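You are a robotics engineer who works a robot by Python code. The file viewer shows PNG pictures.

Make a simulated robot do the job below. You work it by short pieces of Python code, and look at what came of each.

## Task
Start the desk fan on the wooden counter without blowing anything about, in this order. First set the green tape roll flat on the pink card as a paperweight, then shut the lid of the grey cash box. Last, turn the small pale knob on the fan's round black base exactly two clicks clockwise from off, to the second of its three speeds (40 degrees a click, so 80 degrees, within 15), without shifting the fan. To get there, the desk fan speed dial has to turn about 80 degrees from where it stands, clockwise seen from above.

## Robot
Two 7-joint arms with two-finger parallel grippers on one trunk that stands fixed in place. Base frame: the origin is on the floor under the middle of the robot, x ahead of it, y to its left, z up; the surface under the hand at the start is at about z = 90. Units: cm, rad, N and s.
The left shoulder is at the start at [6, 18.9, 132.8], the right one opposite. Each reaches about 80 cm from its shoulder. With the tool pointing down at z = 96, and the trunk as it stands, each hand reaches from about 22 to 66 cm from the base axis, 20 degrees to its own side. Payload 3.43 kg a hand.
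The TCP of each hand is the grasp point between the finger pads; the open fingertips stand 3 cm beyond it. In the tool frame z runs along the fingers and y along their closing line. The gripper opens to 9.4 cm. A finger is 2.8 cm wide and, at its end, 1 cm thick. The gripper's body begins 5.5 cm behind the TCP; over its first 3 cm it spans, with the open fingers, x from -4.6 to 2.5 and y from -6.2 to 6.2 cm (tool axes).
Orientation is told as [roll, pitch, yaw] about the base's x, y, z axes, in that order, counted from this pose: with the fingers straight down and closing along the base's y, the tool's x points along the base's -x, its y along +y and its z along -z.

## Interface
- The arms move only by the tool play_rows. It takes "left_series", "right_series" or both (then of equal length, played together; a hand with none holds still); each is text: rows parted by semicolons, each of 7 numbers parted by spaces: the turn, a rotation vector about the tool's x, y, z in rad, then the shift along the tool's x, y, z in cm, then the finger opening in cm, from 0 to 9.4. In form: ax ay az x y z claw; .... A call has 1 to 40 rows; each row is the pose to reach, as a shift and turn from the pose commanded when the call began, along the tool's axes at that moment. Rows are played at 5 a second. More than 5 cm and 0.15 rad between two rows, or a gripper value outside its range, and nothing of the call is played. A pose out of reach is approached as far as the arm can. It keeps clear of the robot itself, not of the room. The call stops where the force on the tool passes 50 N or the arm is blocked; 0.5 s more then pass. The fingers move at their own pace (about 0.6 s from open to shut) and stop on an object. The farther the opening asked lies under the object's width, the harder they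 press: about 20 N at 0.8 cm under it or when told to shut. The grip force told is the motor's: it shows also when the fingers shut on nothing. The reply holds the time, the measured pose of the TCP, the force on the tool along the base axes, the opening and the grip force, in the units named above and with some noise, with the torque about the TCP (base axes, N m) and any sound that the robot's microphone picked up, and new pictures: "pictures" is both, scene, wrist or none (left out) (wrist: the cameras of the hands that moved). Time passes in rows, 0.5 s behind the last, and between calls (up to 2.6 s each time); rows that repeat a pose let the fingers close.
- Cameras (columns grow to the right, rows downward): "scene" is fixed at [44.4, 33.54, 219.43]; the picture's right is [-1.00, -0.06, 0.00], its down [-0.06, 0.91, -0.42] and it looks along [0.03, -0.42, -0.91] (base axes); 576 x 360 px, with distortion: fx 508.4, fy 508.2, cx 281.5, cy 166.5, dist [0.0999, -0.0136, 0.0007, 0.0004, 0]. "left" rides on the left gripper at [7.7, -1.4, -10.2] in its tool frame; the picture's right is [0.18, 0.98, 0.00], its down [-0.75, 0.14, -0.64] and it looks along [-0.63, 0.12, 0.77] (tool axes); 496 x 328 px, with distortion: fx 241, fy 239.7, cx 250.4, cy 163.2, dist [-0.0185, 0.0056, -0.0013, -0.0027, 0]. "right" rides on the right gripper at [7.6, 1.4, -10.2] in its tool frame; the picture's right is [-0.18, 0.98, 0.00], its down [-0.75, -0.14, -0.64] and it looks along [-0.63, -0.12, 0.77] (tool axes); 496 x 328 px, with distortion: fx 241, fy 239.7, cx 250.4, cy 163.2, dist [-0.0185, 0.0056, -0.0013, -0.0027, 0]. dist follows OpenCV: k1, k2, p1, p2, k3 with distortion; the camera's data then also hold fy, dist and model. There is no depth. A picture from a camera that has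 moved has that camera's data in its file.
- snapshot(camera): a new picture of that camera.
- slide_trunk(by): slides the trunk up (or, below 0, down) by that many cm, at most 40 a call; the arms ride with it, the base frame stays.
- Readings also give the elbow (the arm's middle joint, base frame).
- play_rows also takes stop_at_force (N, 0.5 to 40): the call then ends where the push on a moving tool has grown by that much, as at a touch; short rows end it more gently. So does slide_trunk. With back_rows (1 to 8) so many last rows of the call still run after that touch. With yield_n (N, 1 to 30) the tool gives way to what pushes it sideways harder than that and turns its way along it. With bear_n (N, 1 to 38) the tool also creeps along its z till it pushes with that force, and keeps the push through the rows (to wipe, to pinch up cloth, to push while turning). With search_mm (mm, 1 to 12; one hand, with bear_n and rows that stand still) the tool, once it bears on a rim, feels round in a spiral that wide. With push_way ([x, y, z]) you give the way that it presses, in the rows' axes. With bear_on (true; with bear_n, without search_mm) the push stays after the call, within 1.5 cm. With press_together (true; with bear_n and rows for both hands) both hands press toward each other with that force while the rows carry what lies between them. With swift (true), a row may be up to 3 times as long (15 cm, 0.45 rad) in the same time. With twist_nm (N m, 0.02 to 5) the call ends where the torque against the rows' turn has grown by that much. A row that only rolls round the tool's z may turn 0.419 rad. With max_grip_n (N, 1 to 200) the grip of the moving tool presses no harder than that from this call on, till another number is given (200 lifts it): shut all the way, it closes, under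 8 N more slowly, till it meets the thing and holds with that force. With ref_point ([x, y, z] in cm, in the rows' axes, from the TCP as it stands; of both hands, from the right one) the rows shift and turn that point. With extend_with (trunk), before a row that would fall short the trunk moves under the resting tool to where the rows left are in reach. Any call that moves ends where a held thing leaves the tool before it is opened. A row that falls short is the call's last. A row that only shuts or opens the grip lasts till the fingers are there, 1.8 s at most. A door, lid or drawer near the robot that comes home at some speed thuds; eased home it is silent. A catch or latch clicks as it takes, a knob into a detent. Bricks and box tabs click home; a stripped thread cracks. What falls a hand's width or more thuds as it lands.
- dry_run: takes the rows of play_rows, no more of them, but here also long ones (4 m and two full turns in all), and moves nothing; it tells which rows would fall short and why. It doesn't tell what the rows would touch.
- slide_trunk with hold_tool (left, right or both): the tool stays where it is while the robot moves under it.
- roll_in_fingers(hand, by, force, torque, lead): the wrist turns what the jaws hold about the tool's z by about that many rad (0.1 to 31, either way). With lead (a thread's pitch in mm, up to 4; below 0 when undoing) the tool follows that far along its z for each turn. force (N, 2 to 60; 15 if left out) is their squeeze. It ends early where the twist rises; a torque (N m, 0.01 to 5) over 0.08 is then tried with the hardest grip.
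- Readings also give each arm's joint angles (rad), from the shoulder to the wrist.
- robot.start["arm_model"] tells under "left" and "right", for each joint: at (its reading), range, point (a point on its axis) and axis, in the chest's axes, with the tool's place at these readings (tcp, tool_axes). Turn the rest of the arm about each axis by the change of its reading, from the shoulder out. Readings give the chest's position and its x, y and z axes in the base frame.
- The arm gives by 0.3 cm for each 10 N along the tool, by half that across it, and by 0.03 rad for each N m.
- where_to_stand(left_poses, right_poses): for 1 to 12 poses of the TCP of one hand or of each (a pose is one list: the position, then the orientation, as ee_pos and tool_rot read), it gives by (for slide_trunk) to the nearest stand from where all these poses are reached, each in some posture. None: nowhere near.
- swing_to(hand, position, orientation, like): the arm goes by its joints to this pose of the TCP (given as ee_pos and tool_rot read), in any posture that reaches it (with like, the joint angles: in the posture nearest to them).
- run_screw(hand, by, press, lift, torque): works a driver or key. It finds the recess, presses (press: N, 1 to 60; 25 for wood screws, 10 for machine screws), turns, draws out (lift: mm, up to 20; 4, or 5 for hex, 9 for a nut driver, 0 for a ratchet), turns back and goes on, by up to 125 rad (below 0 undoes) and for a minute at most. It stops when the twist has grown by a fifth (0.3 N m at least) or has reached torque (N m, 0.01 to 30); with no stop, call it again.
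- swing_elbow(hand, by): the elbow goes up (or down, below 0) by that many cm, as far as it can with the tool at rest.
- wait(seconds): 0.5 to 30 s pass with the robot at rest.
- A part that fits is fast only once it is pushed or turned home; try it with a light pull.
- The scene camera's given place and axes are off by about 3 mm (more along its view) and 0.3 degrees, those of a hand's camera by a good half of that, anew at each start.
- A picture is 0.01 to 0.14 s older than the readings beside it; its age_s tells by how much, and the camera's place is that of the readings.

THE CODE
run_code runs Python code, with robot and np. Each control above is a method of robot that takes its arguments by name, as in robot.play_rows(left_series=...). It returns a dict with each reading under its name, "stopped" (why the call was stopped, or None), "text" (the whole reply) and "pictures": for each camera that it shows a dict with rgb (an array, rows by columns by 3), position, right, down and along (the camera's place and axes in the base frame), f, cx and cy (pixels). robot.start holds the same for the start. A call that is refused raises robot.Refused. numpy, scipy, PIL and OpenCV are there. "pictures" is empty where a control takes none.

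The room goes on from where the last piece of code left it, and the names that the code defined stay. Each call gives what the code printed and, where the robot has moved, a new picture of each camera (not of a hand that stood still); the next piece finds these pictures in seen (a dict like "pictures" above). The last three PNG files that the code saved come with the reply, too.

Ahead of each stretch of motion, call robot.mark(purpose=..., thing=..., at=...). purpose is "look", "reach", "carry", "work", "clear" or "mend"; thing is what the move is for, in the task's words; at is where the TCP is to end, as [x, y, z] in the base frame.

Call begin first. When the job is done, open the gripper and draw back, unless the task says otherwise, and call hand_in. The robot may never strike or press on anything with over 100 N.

Request:
begin()

```text
The code runs in /workdir/runs/start0.
time_s: 0.0
left_ee_pos: [39.1, 13.79, 123.69]
left_tool_rot: [0.0, 0.003, -0.002]
left_contact_force: [-0.5, -0.4, -0.2]
left_wrist_torque: [-0.01, 0.01, 0.01]
left_grip_width: 9.41
left_grasp_force: 0.0
left_joint angles: [-0.155, 0.229, 0.134, 2.035, 0.0, 0.742, 0.154]
left_elbow: [18.54, 16.72, 161.58]
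right_ee_pos: [35.7, -20.97, 123.67]
right_tool_rot: [-0.001, 0.002, -0.002]
right_contact_force: [0.0, -0.5, 0.2]
right_wrist_torque: [0.0, -0.02, -0.01]
right_grip_width: 9.39
right_grasp_force: 0.1
right_joint angles: [0.068, 0.12, 0.162, 2.164, 0.0, 0.695, -0.068]
right_elbow: [15.74, -19.73, 162.81]
trunk travel left (down, up): [-90.0, 9.0]
chest position: [0.13, -0.14, 132.76]
chest axes: [[1.0, -0.0004, -0.0011], [0.0004, 1.0, 0.0002], [0.0011, -0.0002, 1.0]]
at 0 s; pictures: scene, right, left
```

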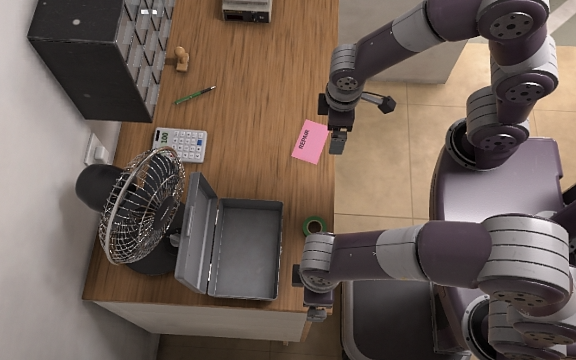

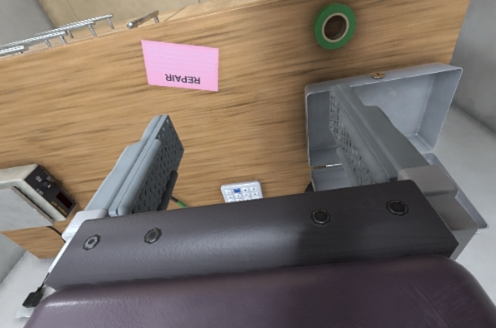

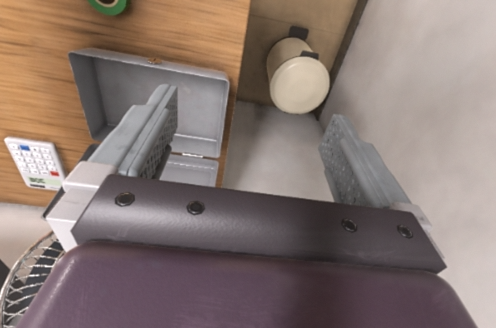

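```python
import cv2, json
from PIL import Image
print(robot.start.keys())
print(robot.start['arm_model'])
P=robot.start['pictures']
for k,v in P.items():
    print(k,{a:b for a,b in v.items() if a!='rgb'})
def save(img,name,s=3,box=None):
    im=Image.fromarray(np.asarray(img,dtype=np.uint8))
    if box: im=im.crop(box)
    im=im.resize((int(im.width*s),int(im.height*s)),Image.BICUBIC); im.save(name)
ims=[robot.snapshot(camera='scene')['pictures']['scene'] for i in range(8)]
S0=dict(ims[0]); S0['rgb']=np.mean([i['rgb'] for i in ims],0).astype(np.uint8)
save(S0['rgb'],'a.png',3)
save(S0['rgb'],'b.png',6,(70,130,340,320))
save(P['right']['rgb'],'c.png',3)
```

```text
dict_keys(['stopped', 'text', 'time_s', 'left_ee_pos', 'left_tool_rot', 'left_contact_force', 'left_wrist_torque', 'left_grip_width', 'left_grasp_force', 'left_joint angles', 'left_elbow', 'right_ee_pos', 'right_tool_rot', 'right_contact_force', 'right_wrist_torque', 'right_grip_width', 'right_grasp_force', 'right_joint angles', 'right_elbow', 'trunk travel left (down, up)', 'chest position', 'chest axes', 'pictures', 'arm_model'])
{'left': {'at': [-0.15481, 0.22881, 0.13474, 2.03558, 0.0, 0.74264, 0.15446], 'range': [[-2.25147, 2.25147], [-0.31416, 2.70526], [-0.45379, 1.65806], [0.03491, 2.56563], [-2.86234, 2.86234], [-2.00713, 0.95993], [-3.00197, 3.00197]], 'point': [[5.86, 18.91, -9.96], [5.85, 18.91, 0.04], [9.39, 18.35, 15.51], [18.15, 16.99, 29.13], [26.47, 15.69, 25.1], [38.77, 13.77, 11.57], [38.78, 13.77, 4.57]], 'axis': [[-0.0011, 0.0002, 1.0], [0.1542, 0.988, 0.0], [0.1542, 0.988, 0.0], [0.1542, 0.988, 0.0], [-0.6689, 0.1044, 0.736], [0.1543, 0.988, 0.0], [-0.0011, 0.0001, 1.0]], 'slides': [False, False, False, False, False, False, False], 'tcp': [38.79, 13.77, -8.93], 'tool_axes': [[-1.0, 0.0005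, -0.0011], [0.0005, 1.0, -0.0001], [0.0011, -0.0001, -1.0]]}, 'right': {'at': [0.06824, 0.12078, 0.16144, 2.16473, -0.00035, 0.69482, -0.06737], 'range': [[-2.25147, 2.25147], [-0.31416, 2.70526], [-0.45379, 1.65806], [0.03491, 2.56563], [-2.86234, 2.86234], [-2.00713, 0.95993], [-3.00197, 3.00197]], 'point': [[5.86, -18.86, -9.95], [5.85, -18.86, 0.05], [7.74, -18.99, 15.81], [15.46, -19.51, 30.1], [23.65, -20.07, 25.69], [35.41, -20.88, 11.57], [35.42, -20.88, 4.57]], 'axis': [[0.0011, -0.0002, -1.0], [0.0681, 0.9977, -0.0001], [0.0681, 0.9977, -0.0001], [0.0681, 0.9977, -0.0001], [0.6396, -0.0438, -0.7675], [0.0678, 0.9977, -0.0004], [0.0011, -0.0004, -1.0]], 'slides': [False, False, False, False, False, False, False], 'tcp': [35.43, -20.89, -8.93], 'tool_axes': [[-1.0, 0.0006, -0.0011], [0.0006, 1.0, -0.0004], [0.0011, -0.0004, -1.0]]}}
scene {'position': array([ 44.4 ,  33.54, 219.43]), 'right': array([-0.998, -0.064,  0.   ]), 'down': array([-0.058 ,  0.9051, -0.4212]), 'along': array([ 0.027 , -0.4204, -0.9069]), 'f': 508.4, 'cx': 281.5, 'cy': 166.5, 'fy': 508.2, 'dist': array([ 0.0999, -0.0136,  0.0007,  0.0004,  0.    ]), 'model': 'radial', 'age_s': 0.119}
right {'position': array([ 28.26, -19.44, 133.92]), 'right': array([0.1847, 0.9828, 0.001 ]), 'down': array([ 0.7532, -0.1423,  0.6422]), 'along': array([ 0.6313, -0.1179, -0.7665]), 'f': 241.0, 'cx': 250.4, 'cy': 163.2, 'fy': 239.7, 'dist': array([-0.0185,  0.0056, -0.0013, -0.0027,  0.    ]), 'model': 'radial', 'age_s': 0.034}
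left {'position': array([ 31.35,  12.1 , 133.84]), 'right': array([-1.823e-01,  9.833e-01, -5.000e-04]), 'down': array([0.7545, 0.1402, 0.6412]), 'along': array([ 0.6305,  0.1166, -0.7673]), 'f': 241.0, 'cx': 250.4, 'cy': 163.2, 'fy': 239.7, 'dist': array([-0.0185,  0.0056, -0.0013, -0.0027,  0.    ]), 'model': 'radial', 'age_s': 0.025}
at 0 s; pictures: a.png, b.png, c.png
```

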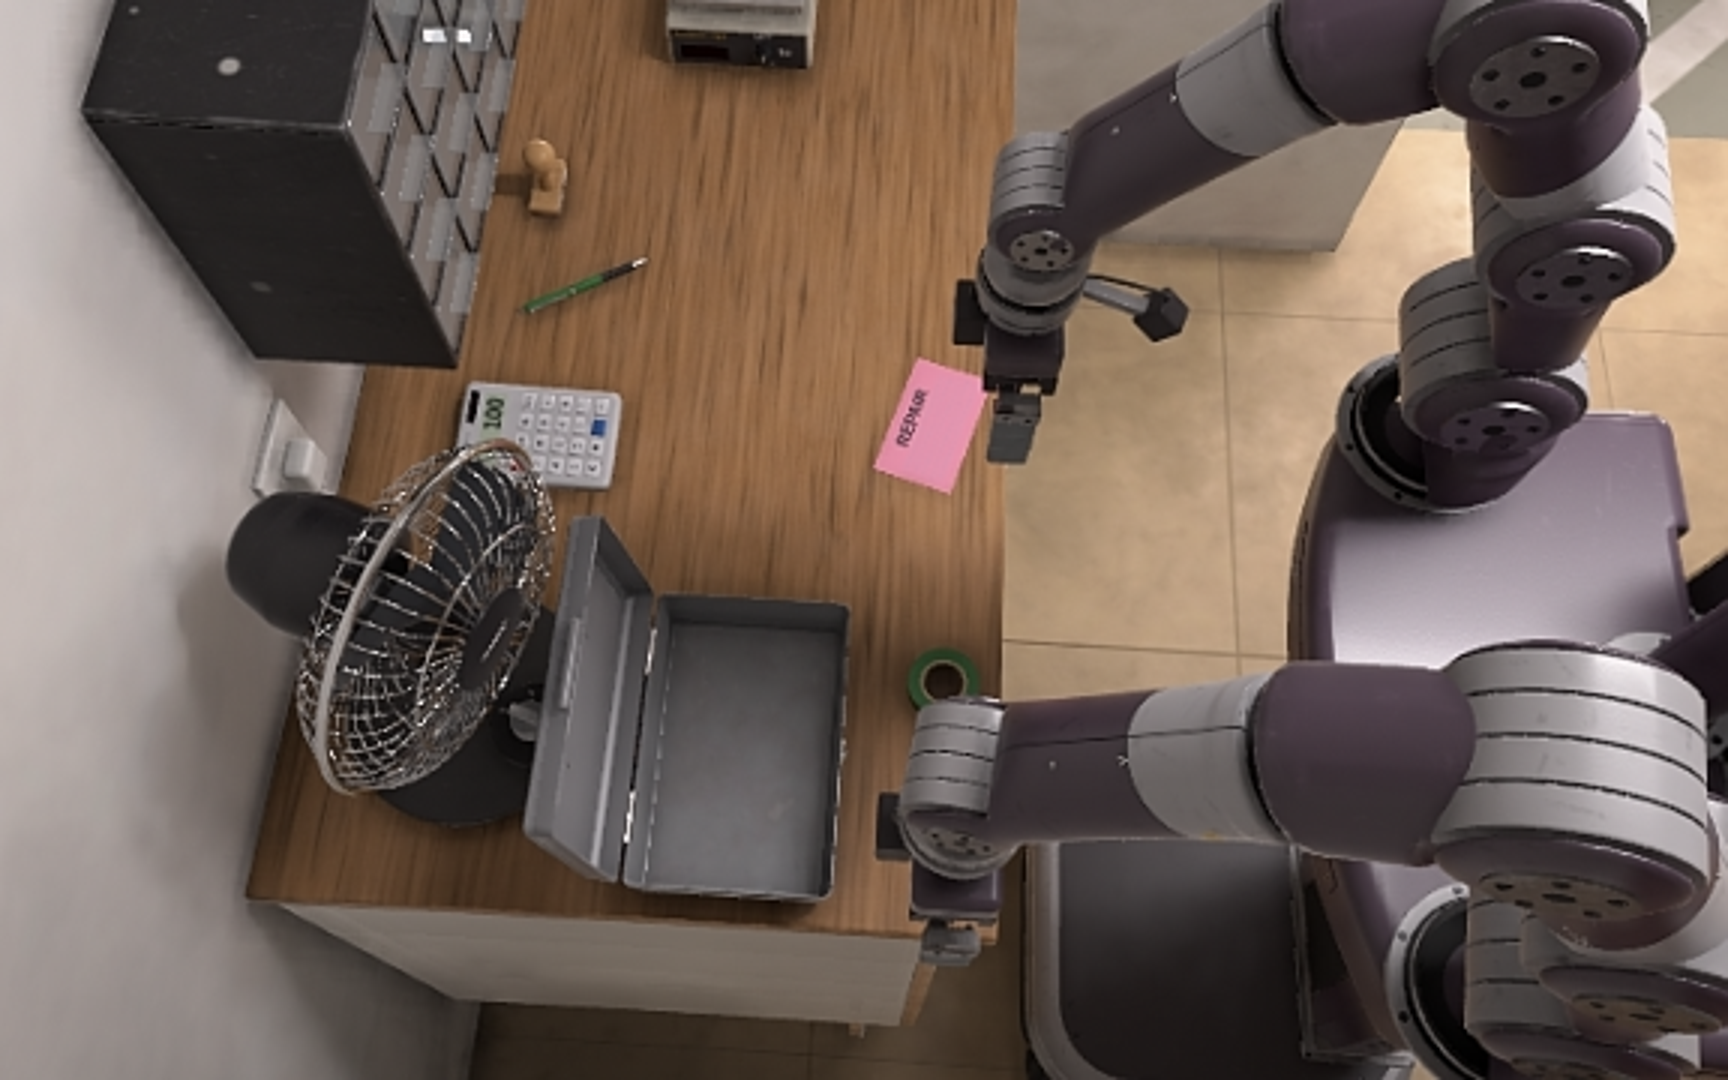

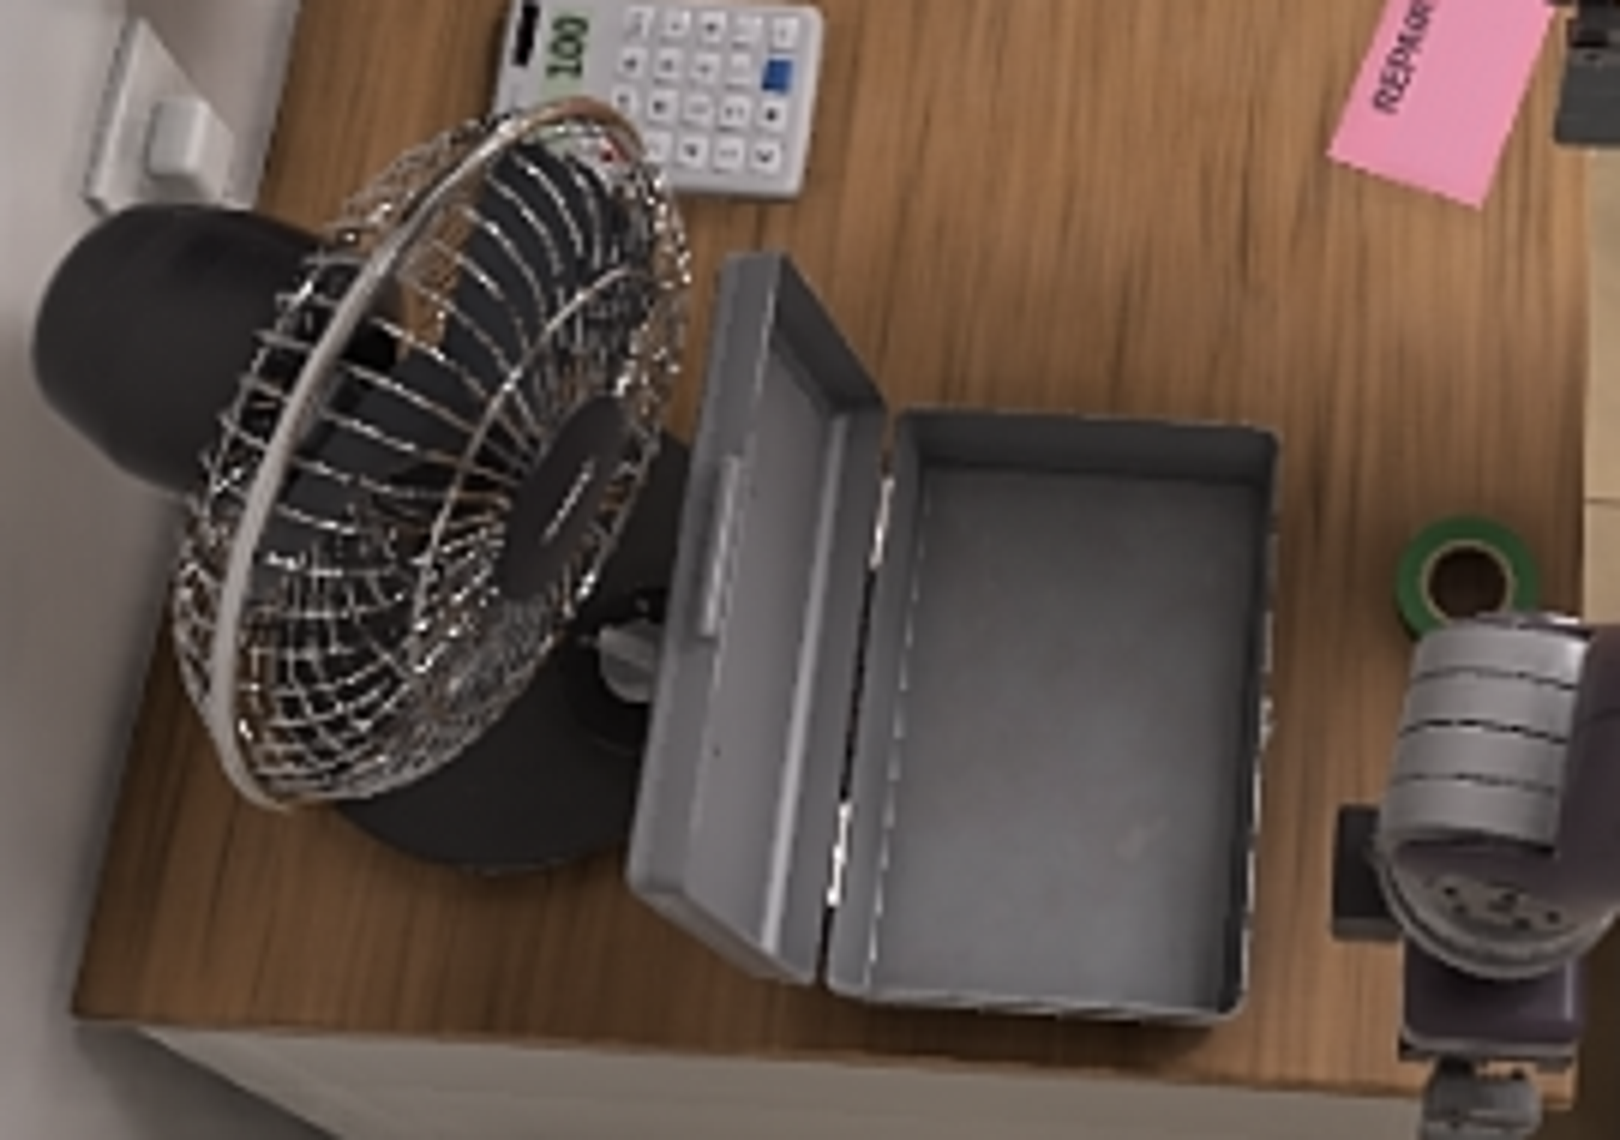

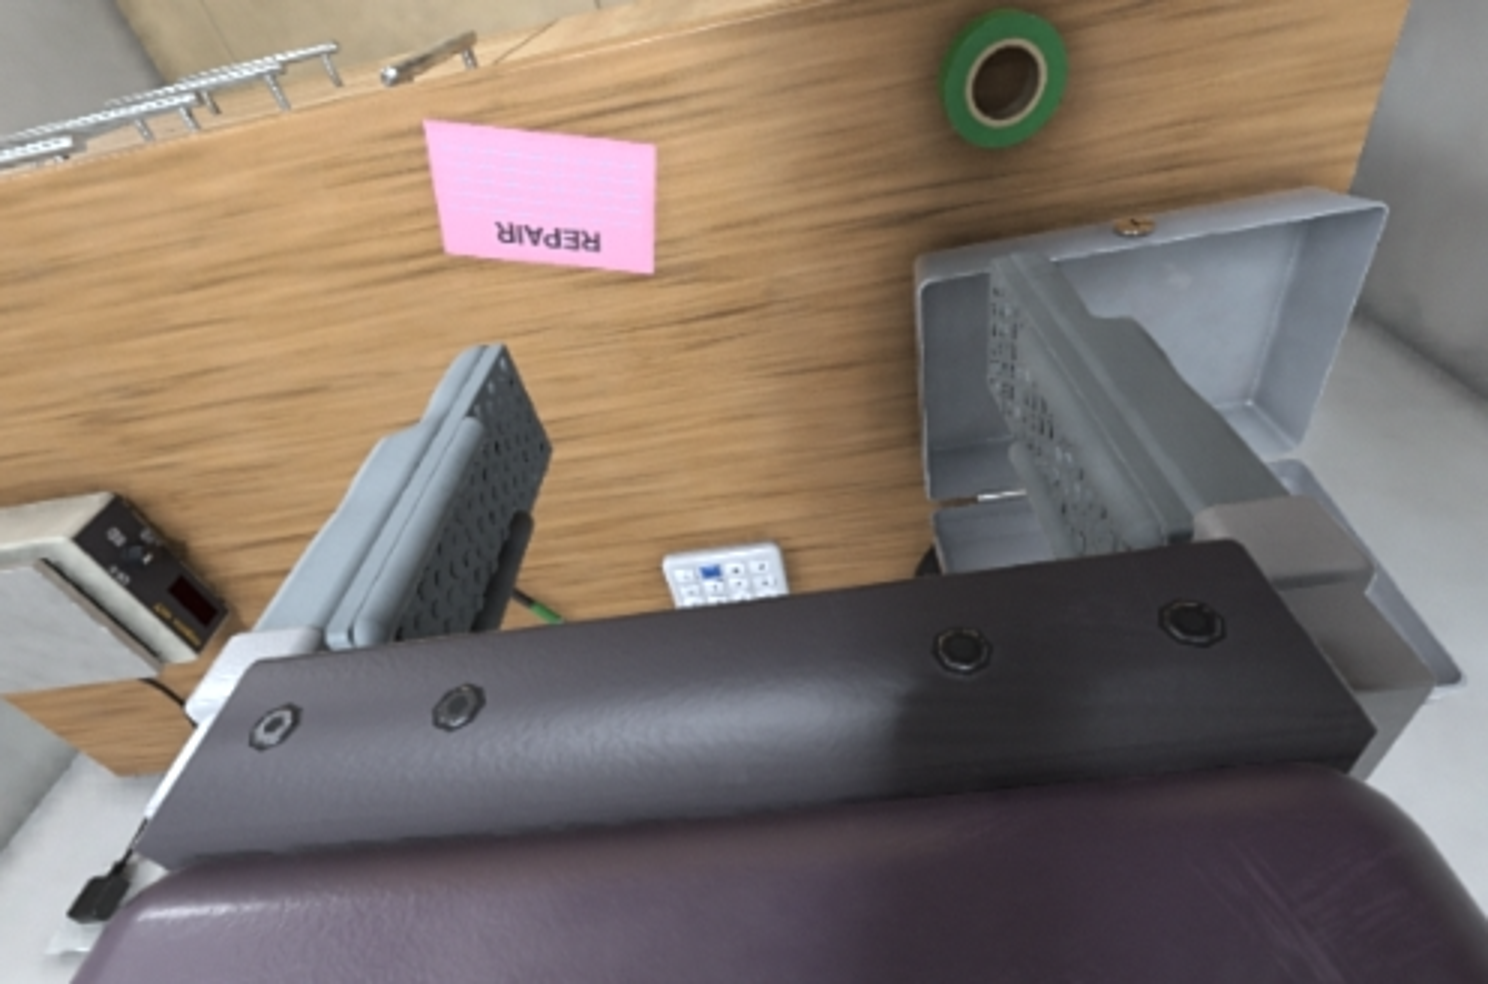

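```python
def avg(cam,n=6):
    ims=[robot.snapshot(camera=cam)['pictures'][cam] for i in range(n)]
    S=dict(ims[-1]); S['rgb']=np.mean([i['rgb'] for i in ims],0).astype(np.uint8)
    for k in ['position','right','down','along']: S[k]=np.mean([i[k] for i in ims],0)
    return S
R0=avg('right'); L0=avg('left')
def K(c): return np.array([[c['f'],0,c['cx']],[0,c['fy'],c['cy']],[0,0,1.]])
def ray(c,u,v):
    p=cv2.undistortPoints(np.array([[[u,v]]],float),K(c),np.array(c['dist']))[0,0]
    d=p[0]*np.array(c['right'])+p[1]*np.array(c['down'])+np.array(c['along'])
    return np.array(c['position'],float),d/np.linalg.norm(d)
def onz(c,u,v,z):
    o,d=ray(c,u,v); return o+d*(z-o[2])/d[2]
def proj(c,X):
    X=np.atleast_2d(np.array(X,float))-c['position']
    Y=X@np.array([c['right'],c['down'],c['along']]).T
    return cv2.projectPoints(Y,np.zeros(3),np.zeros(3),K(c),np.array(c['dist']))[0][:,0]
def tri(*obs):
    A=np.zeros((3,3));b=np.zeros(3);rs=[ray(*o) for o in obs]
    for o,d in rs:
        M=np.eye(3)-np.outer(d,d);A+=M;b+=M@o
    X=np.linalg.solve(A,b)
    return X.round(2),[round(float(np.linalg.norm(np.cross(X-o,d))),2) for o,d in rs]
def px(u,v,s=3,o=(0,0)): return ((u+.5)/s-.5+o[0],(v+.5)/s-.5+o[1])
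np.set_printoptions(precision=2,suppress=True)
for a,b in [((919,358),(424,120)),((874,467),(654,274)),((950,493),(656,145))]:
    print(tri((S0,*px(*a)),(R0,*px(*b))), onz(S0,*px(*a),90), onz(R0,*px(*b),90))
print(onz(R0,*px(446,254),90))
print('tape',tri((S0,*px(1469,583,6,(70,130))),(R0,*px(1006,82))))
save(L0['rgb'],'a.png',3)
save(R0['rgb'],'b.png',6,(290,0,496,240))
```

```text
(array([ 39.73, -51.16,  69.48]), [3.34, 3.34]) [ 42.07 -42.25  90.  ] [ 34.58 -39.06  90.  ]
(array([ 45.52, -29.13,  91.09]), [0.48, 0.48]) [ 45.79 -30.12  90.  ] [ 45.62 -28.97  90.  ]
(array([ 38.27, -26.86,  91.38]), [0.45, 0.45]) [ 38.53 -27.86  90.  ] [ 38.23 -26.78  90.  ]
[ 41.96 -41.31  90.  ]
tape (array([38.22, -8.28, 92.91]), [0.36, 0.36])
at 0 s; pictures: a.png, b.png
```

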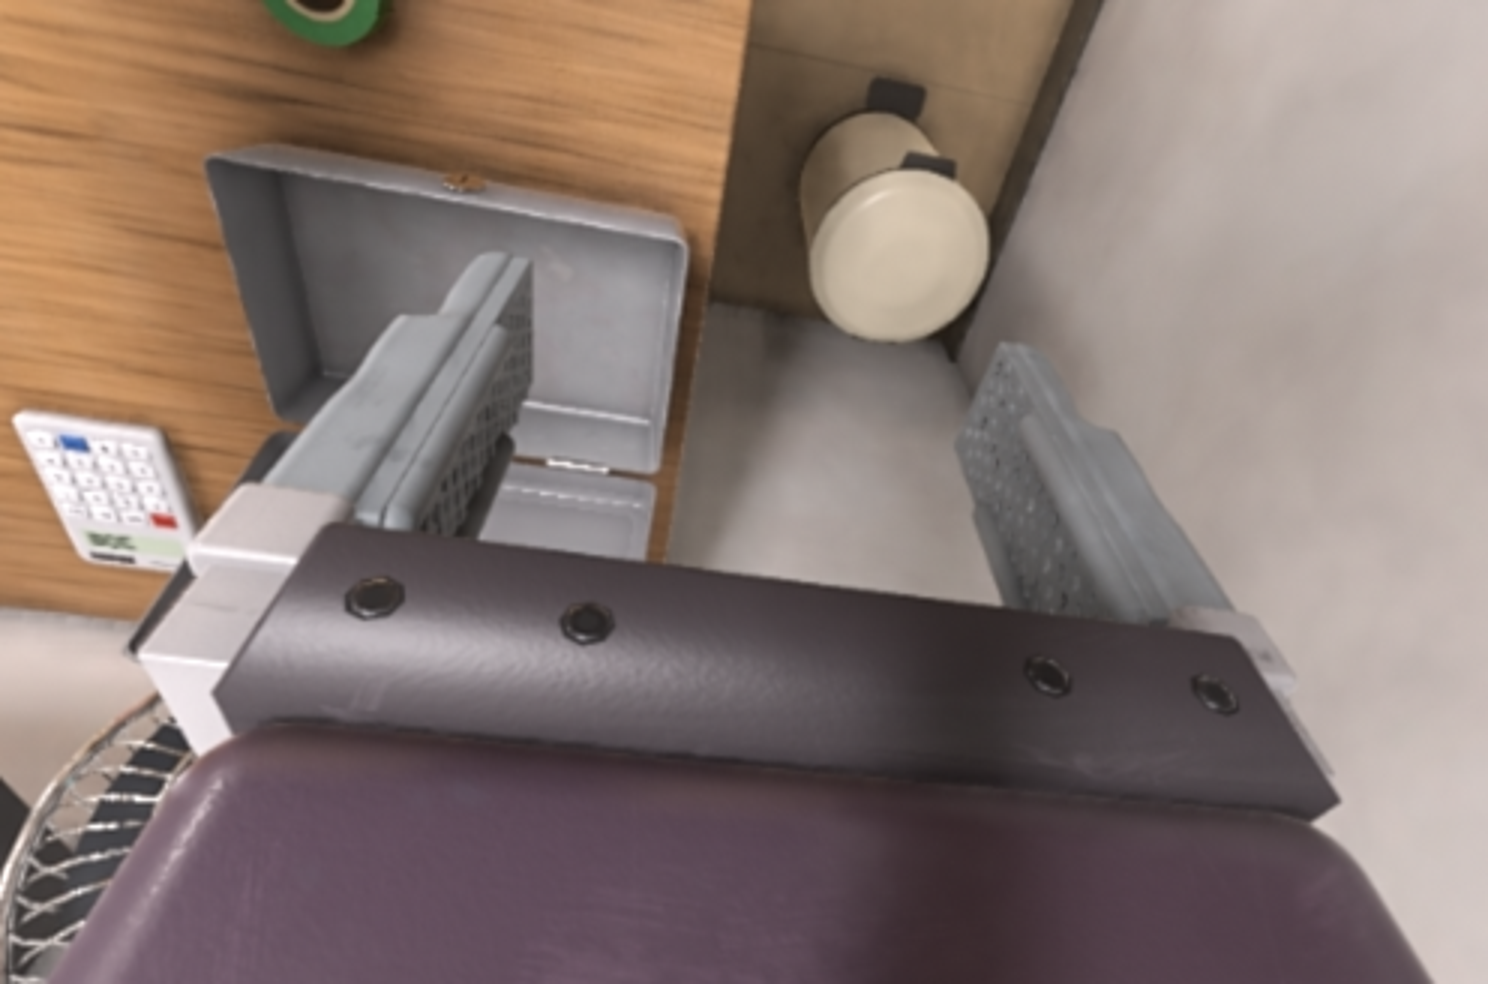

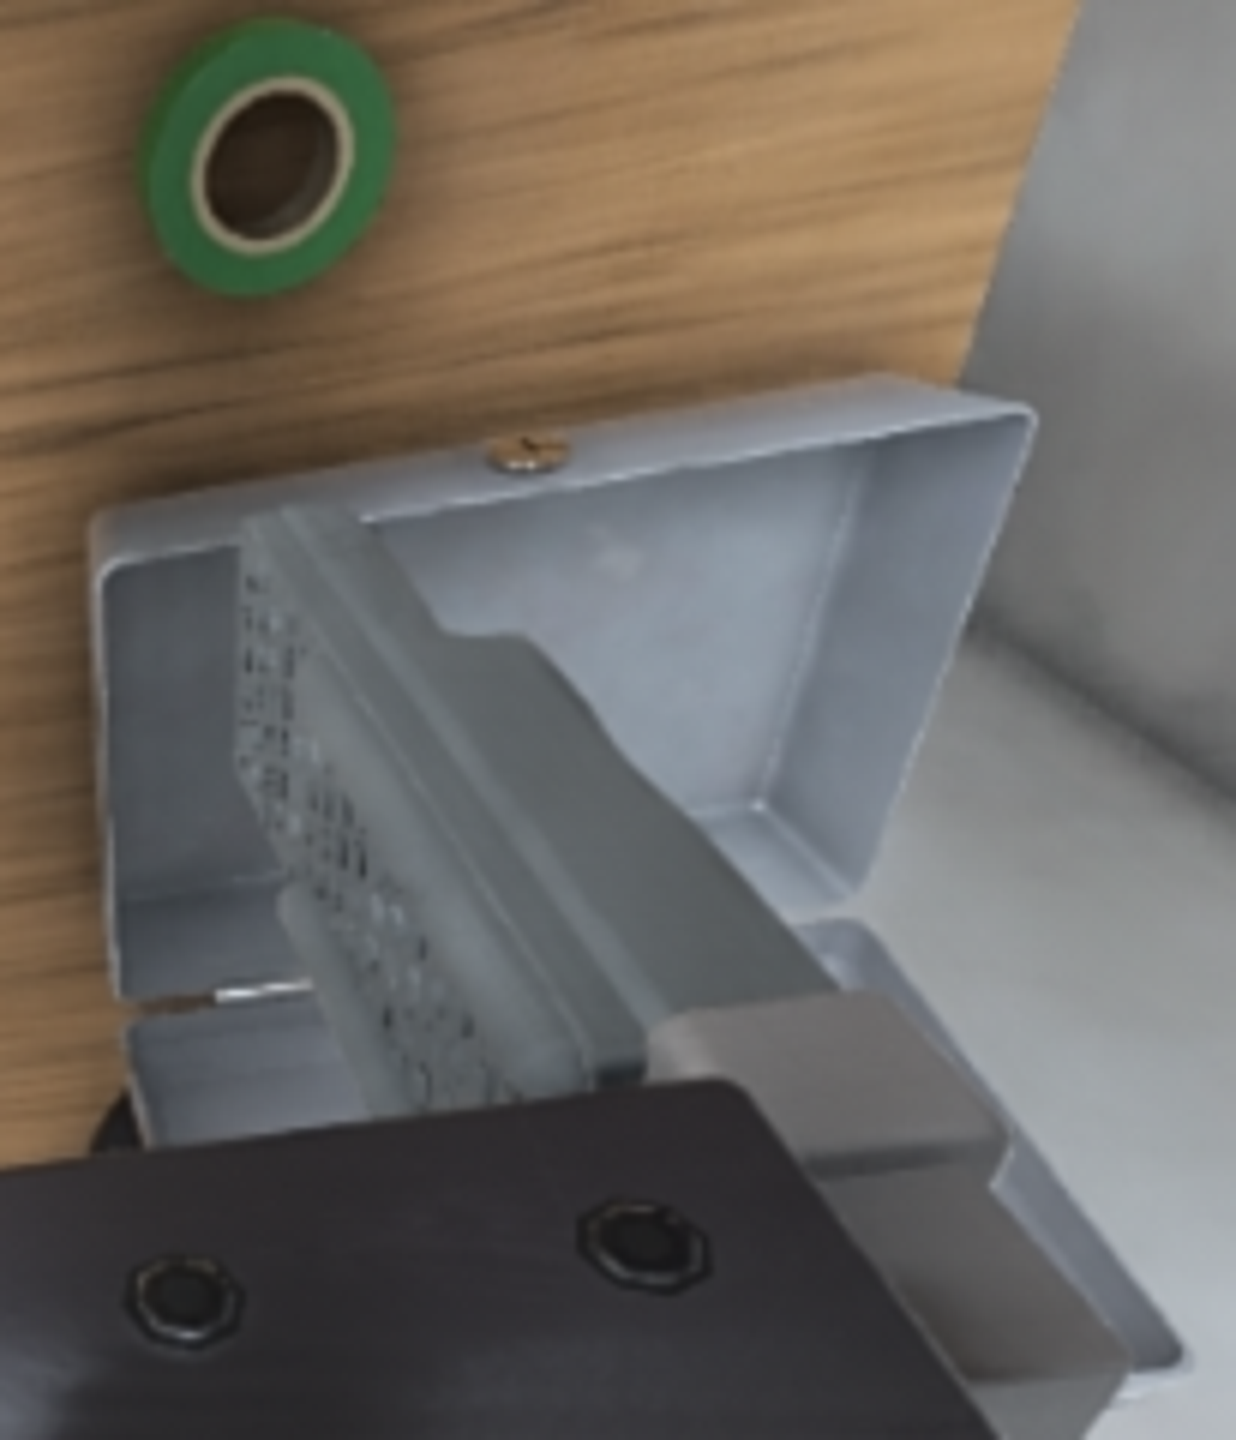

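```python
sb=lambda u,v:(S0,*px(u,v,6,(70,130)))
rb=lambda u,v:(R0,*px(u,v,6,(290,0)))
l3=lambda u,v:(L0,*px(u,v))
r3=lambda u,v:(R0,*px(u,v))
s3=lambda u,v:(S0,*px(u,v))
pts={'front right':[sb(1277,432),rb(103,570),l3(208,160)],
'front left':[sb(1243,1015),rb(1033,411),l3(686,243)],
'back right':[sb(899,411),rb(118,997),l3(278,417)],
'back left':[sb(830,988),rb(856,897),l3(657,472)],
'lock':[sb(1270,725),rb(528,452),l3(462,182)],
'calc blue':[sb(777,75),r3(711,572),l3(74,443)],
}
for k,o in pts.items(): print(k,tri(*o),tri(*o[1:]))
print('lid top left',tri(sb(675,890),rb(1190,1362)))
print('lid bot left',tri(sb(812,982),rb(862,922),l3(655,485)))
print('lid bot right',tri(sb(886,408),rb(124,1030)))
print('card',tri(s3(919,358),r3(446,254)))
for z in (91.5,92,92.5):
    print(z,[onz(*rb(*p),z) for p in [(273,166),(250,297),(398,125),(148,200)]], onz(*l3(332,46),z))
for z in (110,112,114):
    print(z,[onz(*sb(*p),z) for p in [(727,255),(782,252),(628,880),(675,890)]])
for z in (93,95,97): print('knob',onz(*sb(640,660),z))
for z in (110,115,120): print('hub',onz(*sb(567,500),z))
print('table',[onz(*s3(*p),90) for p in [(247,898),(997,943),(1015,0),(365,368)]])
```

```text
front right (array([ 46.98, -13.44,  95.11]), [0.59, 0.28, 0.4]) (array([ 46.84, -13.15,  95.06]), [0.15, 0.15])
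front left (array([46.71, 11.11, 95.52]), [0.37, 0.11, 0.36]) (array([46.59, 11.25, 95.47]), [0.19, 0.19])
back right (array([ 63.44, -13.58,  94.82]), [0.55, 0.38, 0.42]) (array([ 62.89, -13.26,  95.18]), [0.22, 0.22])
back left (array([63.14, 11.14, 95.3 ]), [0.52, 0.27, 0.46]) (array([62.8 , 11.27, 95.43]), [0.26, 0.26])
lock (array([46.38, -1.15, 93.51]), [0.44, 0.18, 0.36]) (array([46.18, -1.  , 93.58]), [0.16, 0.16])
calc blue (array([ 71.89, -31.65,  90.89]), [0.51, 0.45, 0.41]) (array([ 71.12, -31.  ,  91.46]), [0.24, 0.24])
lid top left (array([ 66.4 ,  11.16, 112.16]), [0.45, 0.45])
lid bot left (array([63.76, 11.12, 95.96]), [0.56, 0.28, 0.46])
lid bot right (array([ 63.99, -13.42,  96.27]), [0.22, 0.22])
card (array([ 41.99, -41.56,  90.39]), [0.41, 0.41])
91.5 [array([38.25, -7.74, 91.5 ]), array([41.43, -8.26, 91.5 ]), array([37.87, -4.58, 91.5 ]), array([ 38.48, -10.98,  91.5 ])] [41.1  -7.64 91.5 ]
92 [array([38.14, -7.87, 92.  ]), array([41.28, -8.39, 92.  ]), array([37.75, -4.76, 92.  ]), array([ 38.36, -11.08,  92.  ])] [40.98 -7.41 92.  ]
92.5 [array([38.02, -8.01, 92.5 ]), array([41.12, -8.52, 92.5 ]), array([37.64, -4.93, 92.5 ]), array([ 38.24, -11.18,  92.5 ])] [40.87 -7.18 92.5 ]
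110 [array([ 68.89, -14.38, 110.  ]), array([ 66.76, -14.64, 110.  ]), array([ 68.91,  10.12, 110.  ]), array([ 67.19,  10.38, 110.  ])]
112 [array([ 68.44, -13.5 , 112.  ]), array([ 66.35, -13.76, 112.  ]), array([ 68.46,  10.55, 112.  ]), array([ 66.77,  10.81, 112.  ])]
114 [array([ 67.99, -12.62, 114.  ]), array([ 65.95, -12.88, 114.  ]), array([ 68.01,  10.98, 114.  ]), array([ 66.36,  11.23, 114.  ])]
knob [73.69 -2.79 93.  ]
knob [73.23 -2.22 95.  ]
knob [72.77 -1.64 97.  ]
hub [ 73.45  -3.92 110.  ]
hub [ 72.12  -2.21 115.  ]
hub [ 70.79  -0.5  120.  ]
table [array([94.92, 12.52, 90.  ]), array([33.34, 12.57, 90.  ]), array([ 33.68, -87.69,  90.  ]), array([ 95.44, -37.58,  90.  ])]
at 0 s; pictures: none, as the robot has not moved
```

```python
from scipy.spatial.transform import Rotation as Rot, Slerp
from scipy.interpolate import CubicSpline, PchipInterpolator
RD=np.diag([-1.,1,-1])
def Rof(rpy): return Rot.from_euler('xyz',rpy).as_matrix()@RD
def rpyof(R): return Rot.from_matrix(R@RD).as_euler('xyz')
last=robot.start
cmd={h:(np.array(last[h+'_ee_pos'],float),Rof(last[h+'_tool_rot'])) for h in('left','right')}
def rows(h,poses):
    p0,Rr=cmd[h]; out=[]
    for p,R,g in poses:
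        rv=Rot.from_matrix(Rr.T@R).as_rotvec(); s=Rr.T@(np.array(p)-p0)
        out.append(' '.join('%.4f'%x for x in [*rv,*s,g]))
    return '; '.join(out)
def show(r,h):
    print('t',r['time_s'],'stopped:',r['stopped'])
    for k in ['_ee_pos','_tool_rot','_contact_force','_wrist_torque','_grip_width','_grasp_force','_joint angles','_elbow']: print(' ',h+k,r.get(h+k))
    for l in r['text'].split('\n'):
        if not l.startswith(('left_','right_','chest ax','time_s')): print('  ',l)
def play(h,poses,**kw):
    global last
    r=robot.play_rows(**{h+'_series':rows(h,poses)},**kw); last=r
    if r['stopped'] or 'yield_n' in kw or 'bear_n' in kw: cmd[h]=(np.array(r[h+'_ee_pos'],float),Rof(r[h+'_tool_rot']))
    else: cmd[h]=(np.array(poses[-1][0],float),poses[-1][1])
    show(r,h); return r
def path(h,wps,g0,step=3.5,astep=0.12,start=None,nmin=3):
    # smooth eased path through waypoints (p,R,g)
    s0=start or cmd[h]
    W=[(s0[0],s0[1],g0)]+[(np.array(p,float),R,g) for p,R,g in wps]
    d=[max(np.linalg.norm(b[0]-a[0])/step,Rot.from_matrix(a[1].T@b[1]).magnitude()/astep,1e-3) for a,b in zip(W,W[1:])]
    t=np.r_[0,np.cumsum(d)]
    fp=PchipInterpolator(t,np.array([w[0] for w in W])); fr=Slerp(t,Rot.from_matrix([w[1] for w in W]))
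    n=max(nmin,int(np.ceil(t[-1]))+2)
    v=np.minimum(1,np.minimum(np.arange(1,n+1),np.arange(n,0,-1))/3.); s=np.minimum(np.cumsum(v)/v.sum(),1)*t[-1]
    return [(fp(x),fr(x).as_matrix(),float(np.interp(x,t,[w[2] for w in W]))) for x in s]
Rt=Rof([0,0,0])
ps=path('right',[([38.1,-7.9,100],Rt,9.0)],9.4)
print(robot.dry_run(right_series=rows('right',ps+[([38.1,-7.9,93.4],Rt,9),([40.1,-34,93.4],Rt,9)]))['text'])
robot.mark(purpose='reach',thing='green tape roll',at=[38.1,-7.9,93.4])
r=play('right',ps)
R1=avg('right',4); save(R1['rgb'],'a.png',3)
```

```text
every row is in reach
t 3.0 stopped: None
  right_ee_pos [38.06, -7.7, 100.27]
  right_tool_rot [0.004, 0.0, -0.001]
  right_contact_force [-0.3, 0.3, 0.5]
  right_wrist_torque [-0.01, -0.02, 0.0]
  right_grip_width 9.11
  right_grasp_force 0.1
  right_joint angles [-0.332, 0.75, 0.436, 1.827, 0.028, 0.126, 0.305]
  right_elbow [31.42, -10.09, 147.39]
   right joints allow a turn about the tool's z of: [2.618, -3.316]
   trunk travel left (down, up): [-90.0, 9.0]
   chest position: [0.14, 0.01, 132.65]
at 3 s; pictures: scene, right, a.png
```

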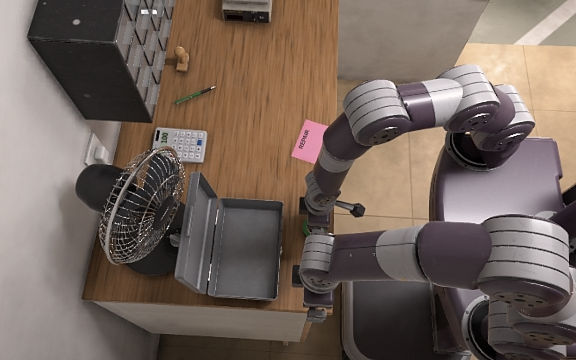

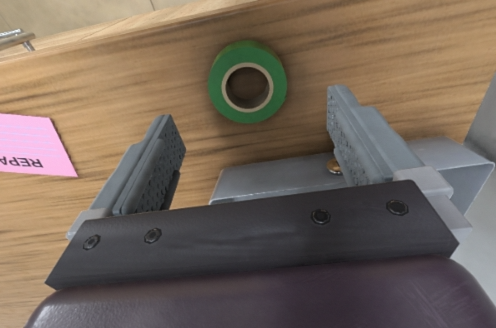

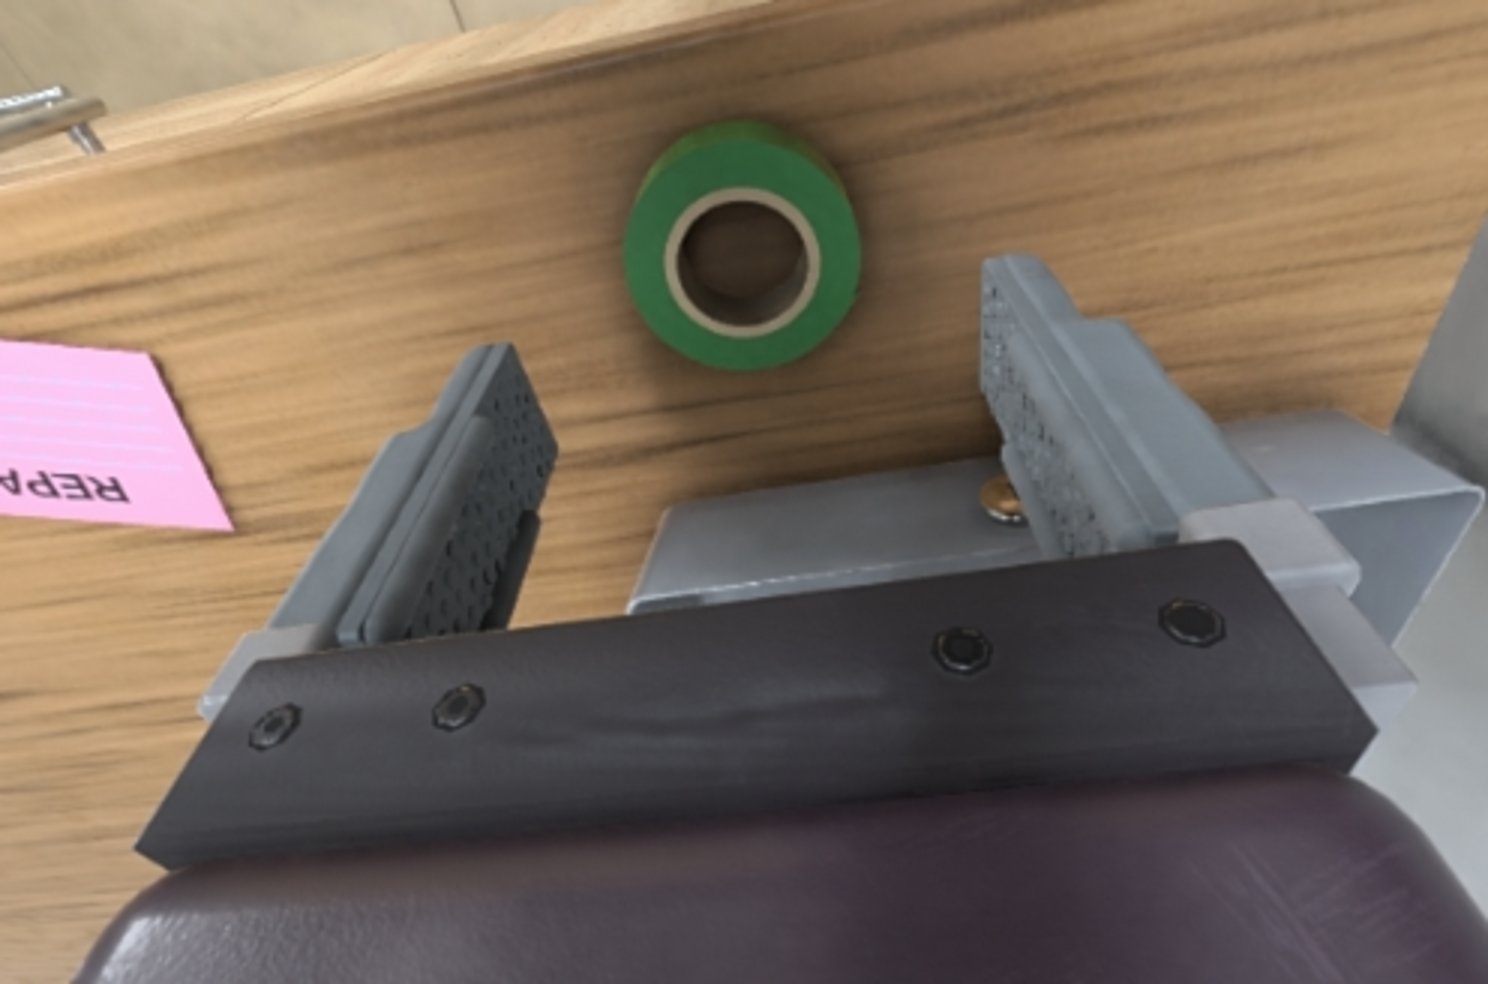

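```python
q=lambda u,v:(R1,*px(u,v))
print(tri(q(742,262),rb(273,166)))
print(tri(q(235,532),r3(654,274)),tri(q(148,353),r3(656,145)))
print('box FL',tri(q(1483,490),rb(1033,411),l3(686,243)),'FR',tri(q(629,606),rb(103,570),l3(208,160)))
for z in(91.8,92.2):
    a=np.array([onz(*q(*p),z) for p in [(742,187),(742,338),(665,262),(820,262),(624,262),(861,255),(742,371),(742,140)]]);print(a)
print(R1['position'],robot.snapshot(camera='right')['text'])
```

```text
(array([38.01, -7.94, 91.99]), [0.14, 0.14])
(array([ 45.29, -28.87,  90.59]), [0.1, 0.1]) (array([ 37.98, -26.7 ,  90.56]), [0.12, 0.12])
box FL (array([46.6 , 11.24, 95.46]), [0.03, 0.18, 0.2]) FR (array([ 46.78, -13.2 ,  95.27]), [0.18, 0.11, 0.24])
[[ 36.05  -7.63  91.8 ]
 [ 40.15  -8.44  91.8 ]
 [ 37.57 -10.01  91.8 ]
 [ 38.33  -5.97  91.8 ]
 [ 37.37 -11.08  91.8 ]
 [ 38.34  -4.88  91.8 ]
 [ 41.21  -8.66  91.8 ]
 [ 34.98  -7.41  91.8 ]]
[[ 35.93  -7.6   92.2 ]
 [ 39.94  -8.4   92.2 ]
 [ 37.42  -9.93  92.2 ]
 [ 38.16  -5.98  92.2 ]
 [ 37.22 -10.98  92.2 ]
 [ 38.17  -4.91  92.2 ]
 [ 40.98  -8.61  92.2 ]
 [ 34.88  -7.39  92.2 ]]
[ 30.51  -6.39 110.43] taken
at 3 s; pictures: none, as the robot has not moved
```

```python
robot.mark(purpose='reach',thing='green tape roll',at=[37.95,-8.0,93.5])
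r=play('right',path('right',[([37.95,-8.05,93.5],Rt,8.4)],9.0,step=2.2),stop_at_force=8)
if not r['stopped']:
    r=play('right',[(cmd['right'][0],Rt,5.3)],max_grip_n=15)
```

```text
t 6.0 stopped: None
  right_ee_pos [37.98, -7.84, 93.62]
  right_tool_rot [0.004, 0.002, -0.001]
  right_contact_force [-0.1, 0.4, -0.4]
  right_wrist_torque [0.0, 0.02, 0.0]
  right_grip_width 8.49
  right_grasp_force 0.0
  right_joint angles [-0.332, 0.941, 0.482, 1.677, 0.082, 0.045, 0.253]
  right_elbow [33.49, -9.41, 141.07]
   right joints allow a turn about the tool's z of: [5.411, -6.109]
   trunk travel left (down, up): [-90.0, 9.0]
   chest position: [0.15, 0.01, 132.65]
t 7.2 stopped: None
  right_ee_pos [37.95, -7.96, 93.68]
  right_tool_rot [0.004, 0.001, -0.003]
  right_contact_force [-1.1, 0.2, 0.0]
  right_wrist_torque [0.0, -0.01, -0.04]
  right_grip_width 6.11
  right_grasp_force 13.9
  right_joint angles [-0.332, 0.939, 0.478, 1.681, 0.075, 0.042, 0.26]
  right_elbow [33.25, -9.24, 141.24]
   right joints allow a turn about the tool's z of: [5.411, -6.109]
   trunk travel left (down, up): [-90.0, 9.0]
   chest position: [0.13, 0.0, 132.65]
at 7 s; pictures: scene, right
```

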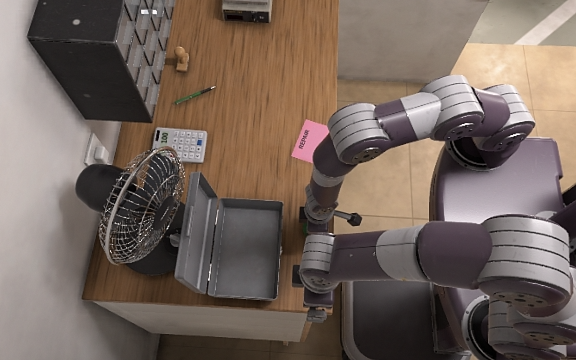

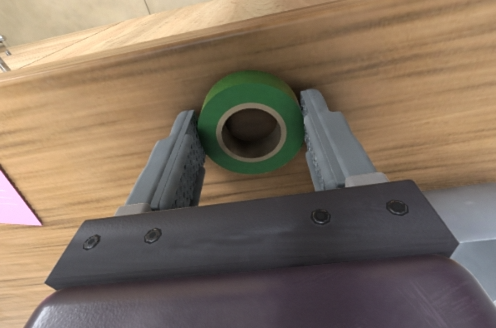

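```python
robot.mark(purpose='carry',thing='green tape roll',at=[40.0,-34.0,93.6])
r=play('right',path('right',[([38.0,-9.0,97.5],Rt,5.3),([39,-21,100],Rt,5.3),([40.0,-33.0,97.5],Rt,5.3),([40.0,-34.0,95.0],Rt,5.3)],5.3,step=3.2))
```

```text
t 10.6 stopped: None
  right_ee_pos [39.97, -34.07, 95.13]
  right_tool_rot [0.004, 0.001, -0.001]
  right_contact_force [0.0, -0.3, -0.1]
  right_wrist_torque [-0.02, 0.0, -0.02]
  right_grip_width 6.1
  right_grasp_force 13.5
  right_joint angles [0.419, 0.935, 0.45, 1.585, 0.016, 0.171, -0.433]
  right_elbow [32.42, -30.75, 141.77]
   right joints allow a turn about the tool's z of: [3.316, -2.443]
   trunk travel left (down, up): [-90.0, 9.0]
   chest position: [0.23, -0.14, 132.67]
at 11 s; pictures: scene, right
```

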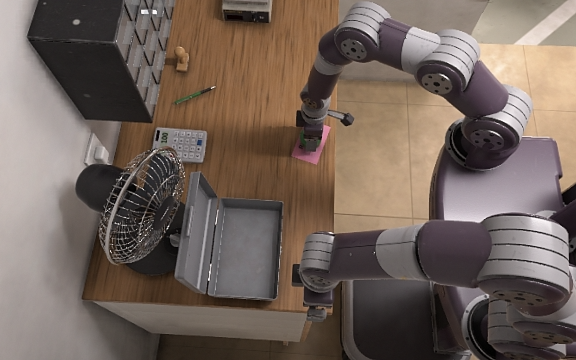

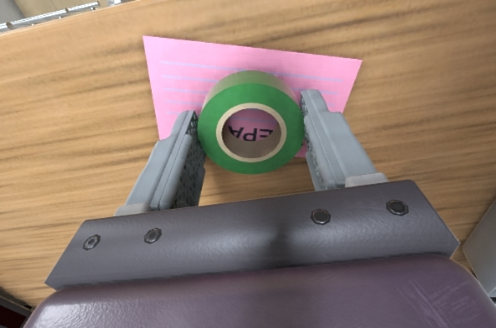

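```python
c=seen['right']
print(tri((c,142.5,35.5),r3(424,120)),tri((c,362.5,60),r3(656,145),q(148,353)))
robot.mark(purpose='carry',thing='green tape roll',at=[40.0,-33.95,93.5])
r=play('right',[([40,-33.95,z],Rt,5.3) for z in (94.55,94.15,93.85,93.65,93.5,93.4)],stop_at_force=3)
```

```text
(array([ 34.13, -37.9 ,  92.77]), [0.09, 0.09]) (array([ 38.02, -26.78,  90.44]), [0.04, 0.14, 0.12])
t 12.1 stopped: stopped in row 5 (right hand): the force on the tool changed by as much as was asked; the commanded pose now lies on the row's line, as far along as the tool got
  right_ee_pos [40.01, -33.99, 93.8]
  right_tool_rot [0.004, 0.001, -0.001]
  right_contact_force [0.2, 0.0, -0.2]
  right_wrist_torque [-0.01, 0.01, 0.01]
  right_grip_width 6.1
  right_grasp_force 13.8
  right_joint angles [0.415, 0.969, 0.454, 1.56, 0.019, 0.159, -0.431]
  right_elbow [32.67, -30.78, 140.71]
   right joints allow a turn about the tool's z of: [3.316, -2.443]
   trunk travel left (down, up): [-90.0, 9.0]
   chest position: [0.22, -0.13, 132.67]
   stopped in row 5 (right hand): the force on the tool changed by as much as was asked; the commanded pose now lies on the row's line, as far along as the tool got
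at 12 s; pictures: scene, right
```

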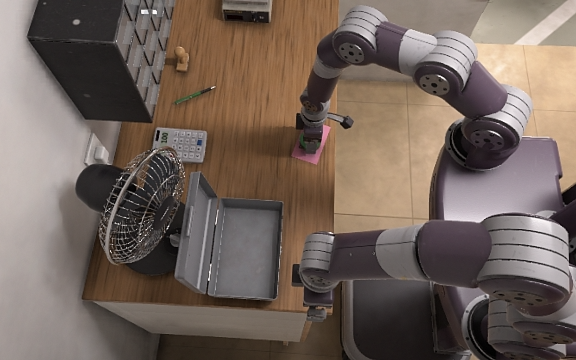

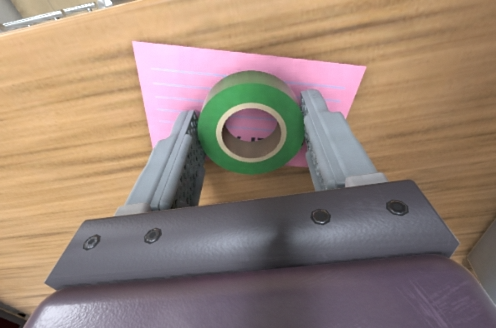

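```python
robot.mark(purpose='clear',thing='green tape roll',at=[39,-34,112])
p=cmd['right'][0]
r=play('right',[(p,Rt,8.2)]+path('right',[(p+[0,0,4],Rt,8.2),([39,-34,112],Rt,8.2)],8.2))
S1=avg('scene',10); R2=avg('right',4)
save(S1['rgb'],'a.png',9,(70,135,230,305))
save((255*(S1['rgb']/255.)**0.6),'b.png',20,(150,195,215,265))
save(L0['rgb'],'c.png',8,(0,180,120,328))
```

```text
t 14.3 stopped: None
  right_ee_pos [38.73, -33.71, 112.14]
  right_tool_rot [-0.005, -0.003, 0.006]
  right_contact_force [-0.6, -0.1, 0.0]
  right_wrist_torque [0.01, 0.04, -0.02]
  right_grip_width 8.19
  right_grasp_force 0.1
  right_joint angles [0.421, 0.449, 0.361, 1.881, -0.009, 0.443, -0.419]
  right_elbow [24.8, -27.46, 155.61]
   right joints allow a turn about the tool's z of: [3.316, -2.443]
   trunk travel left (down, up): [-90.0, 9.0]
   chest position: [0.11, -0.06, 132.73]
at 14 s; pictures: scene, right, a.png, b.png, c.png
```

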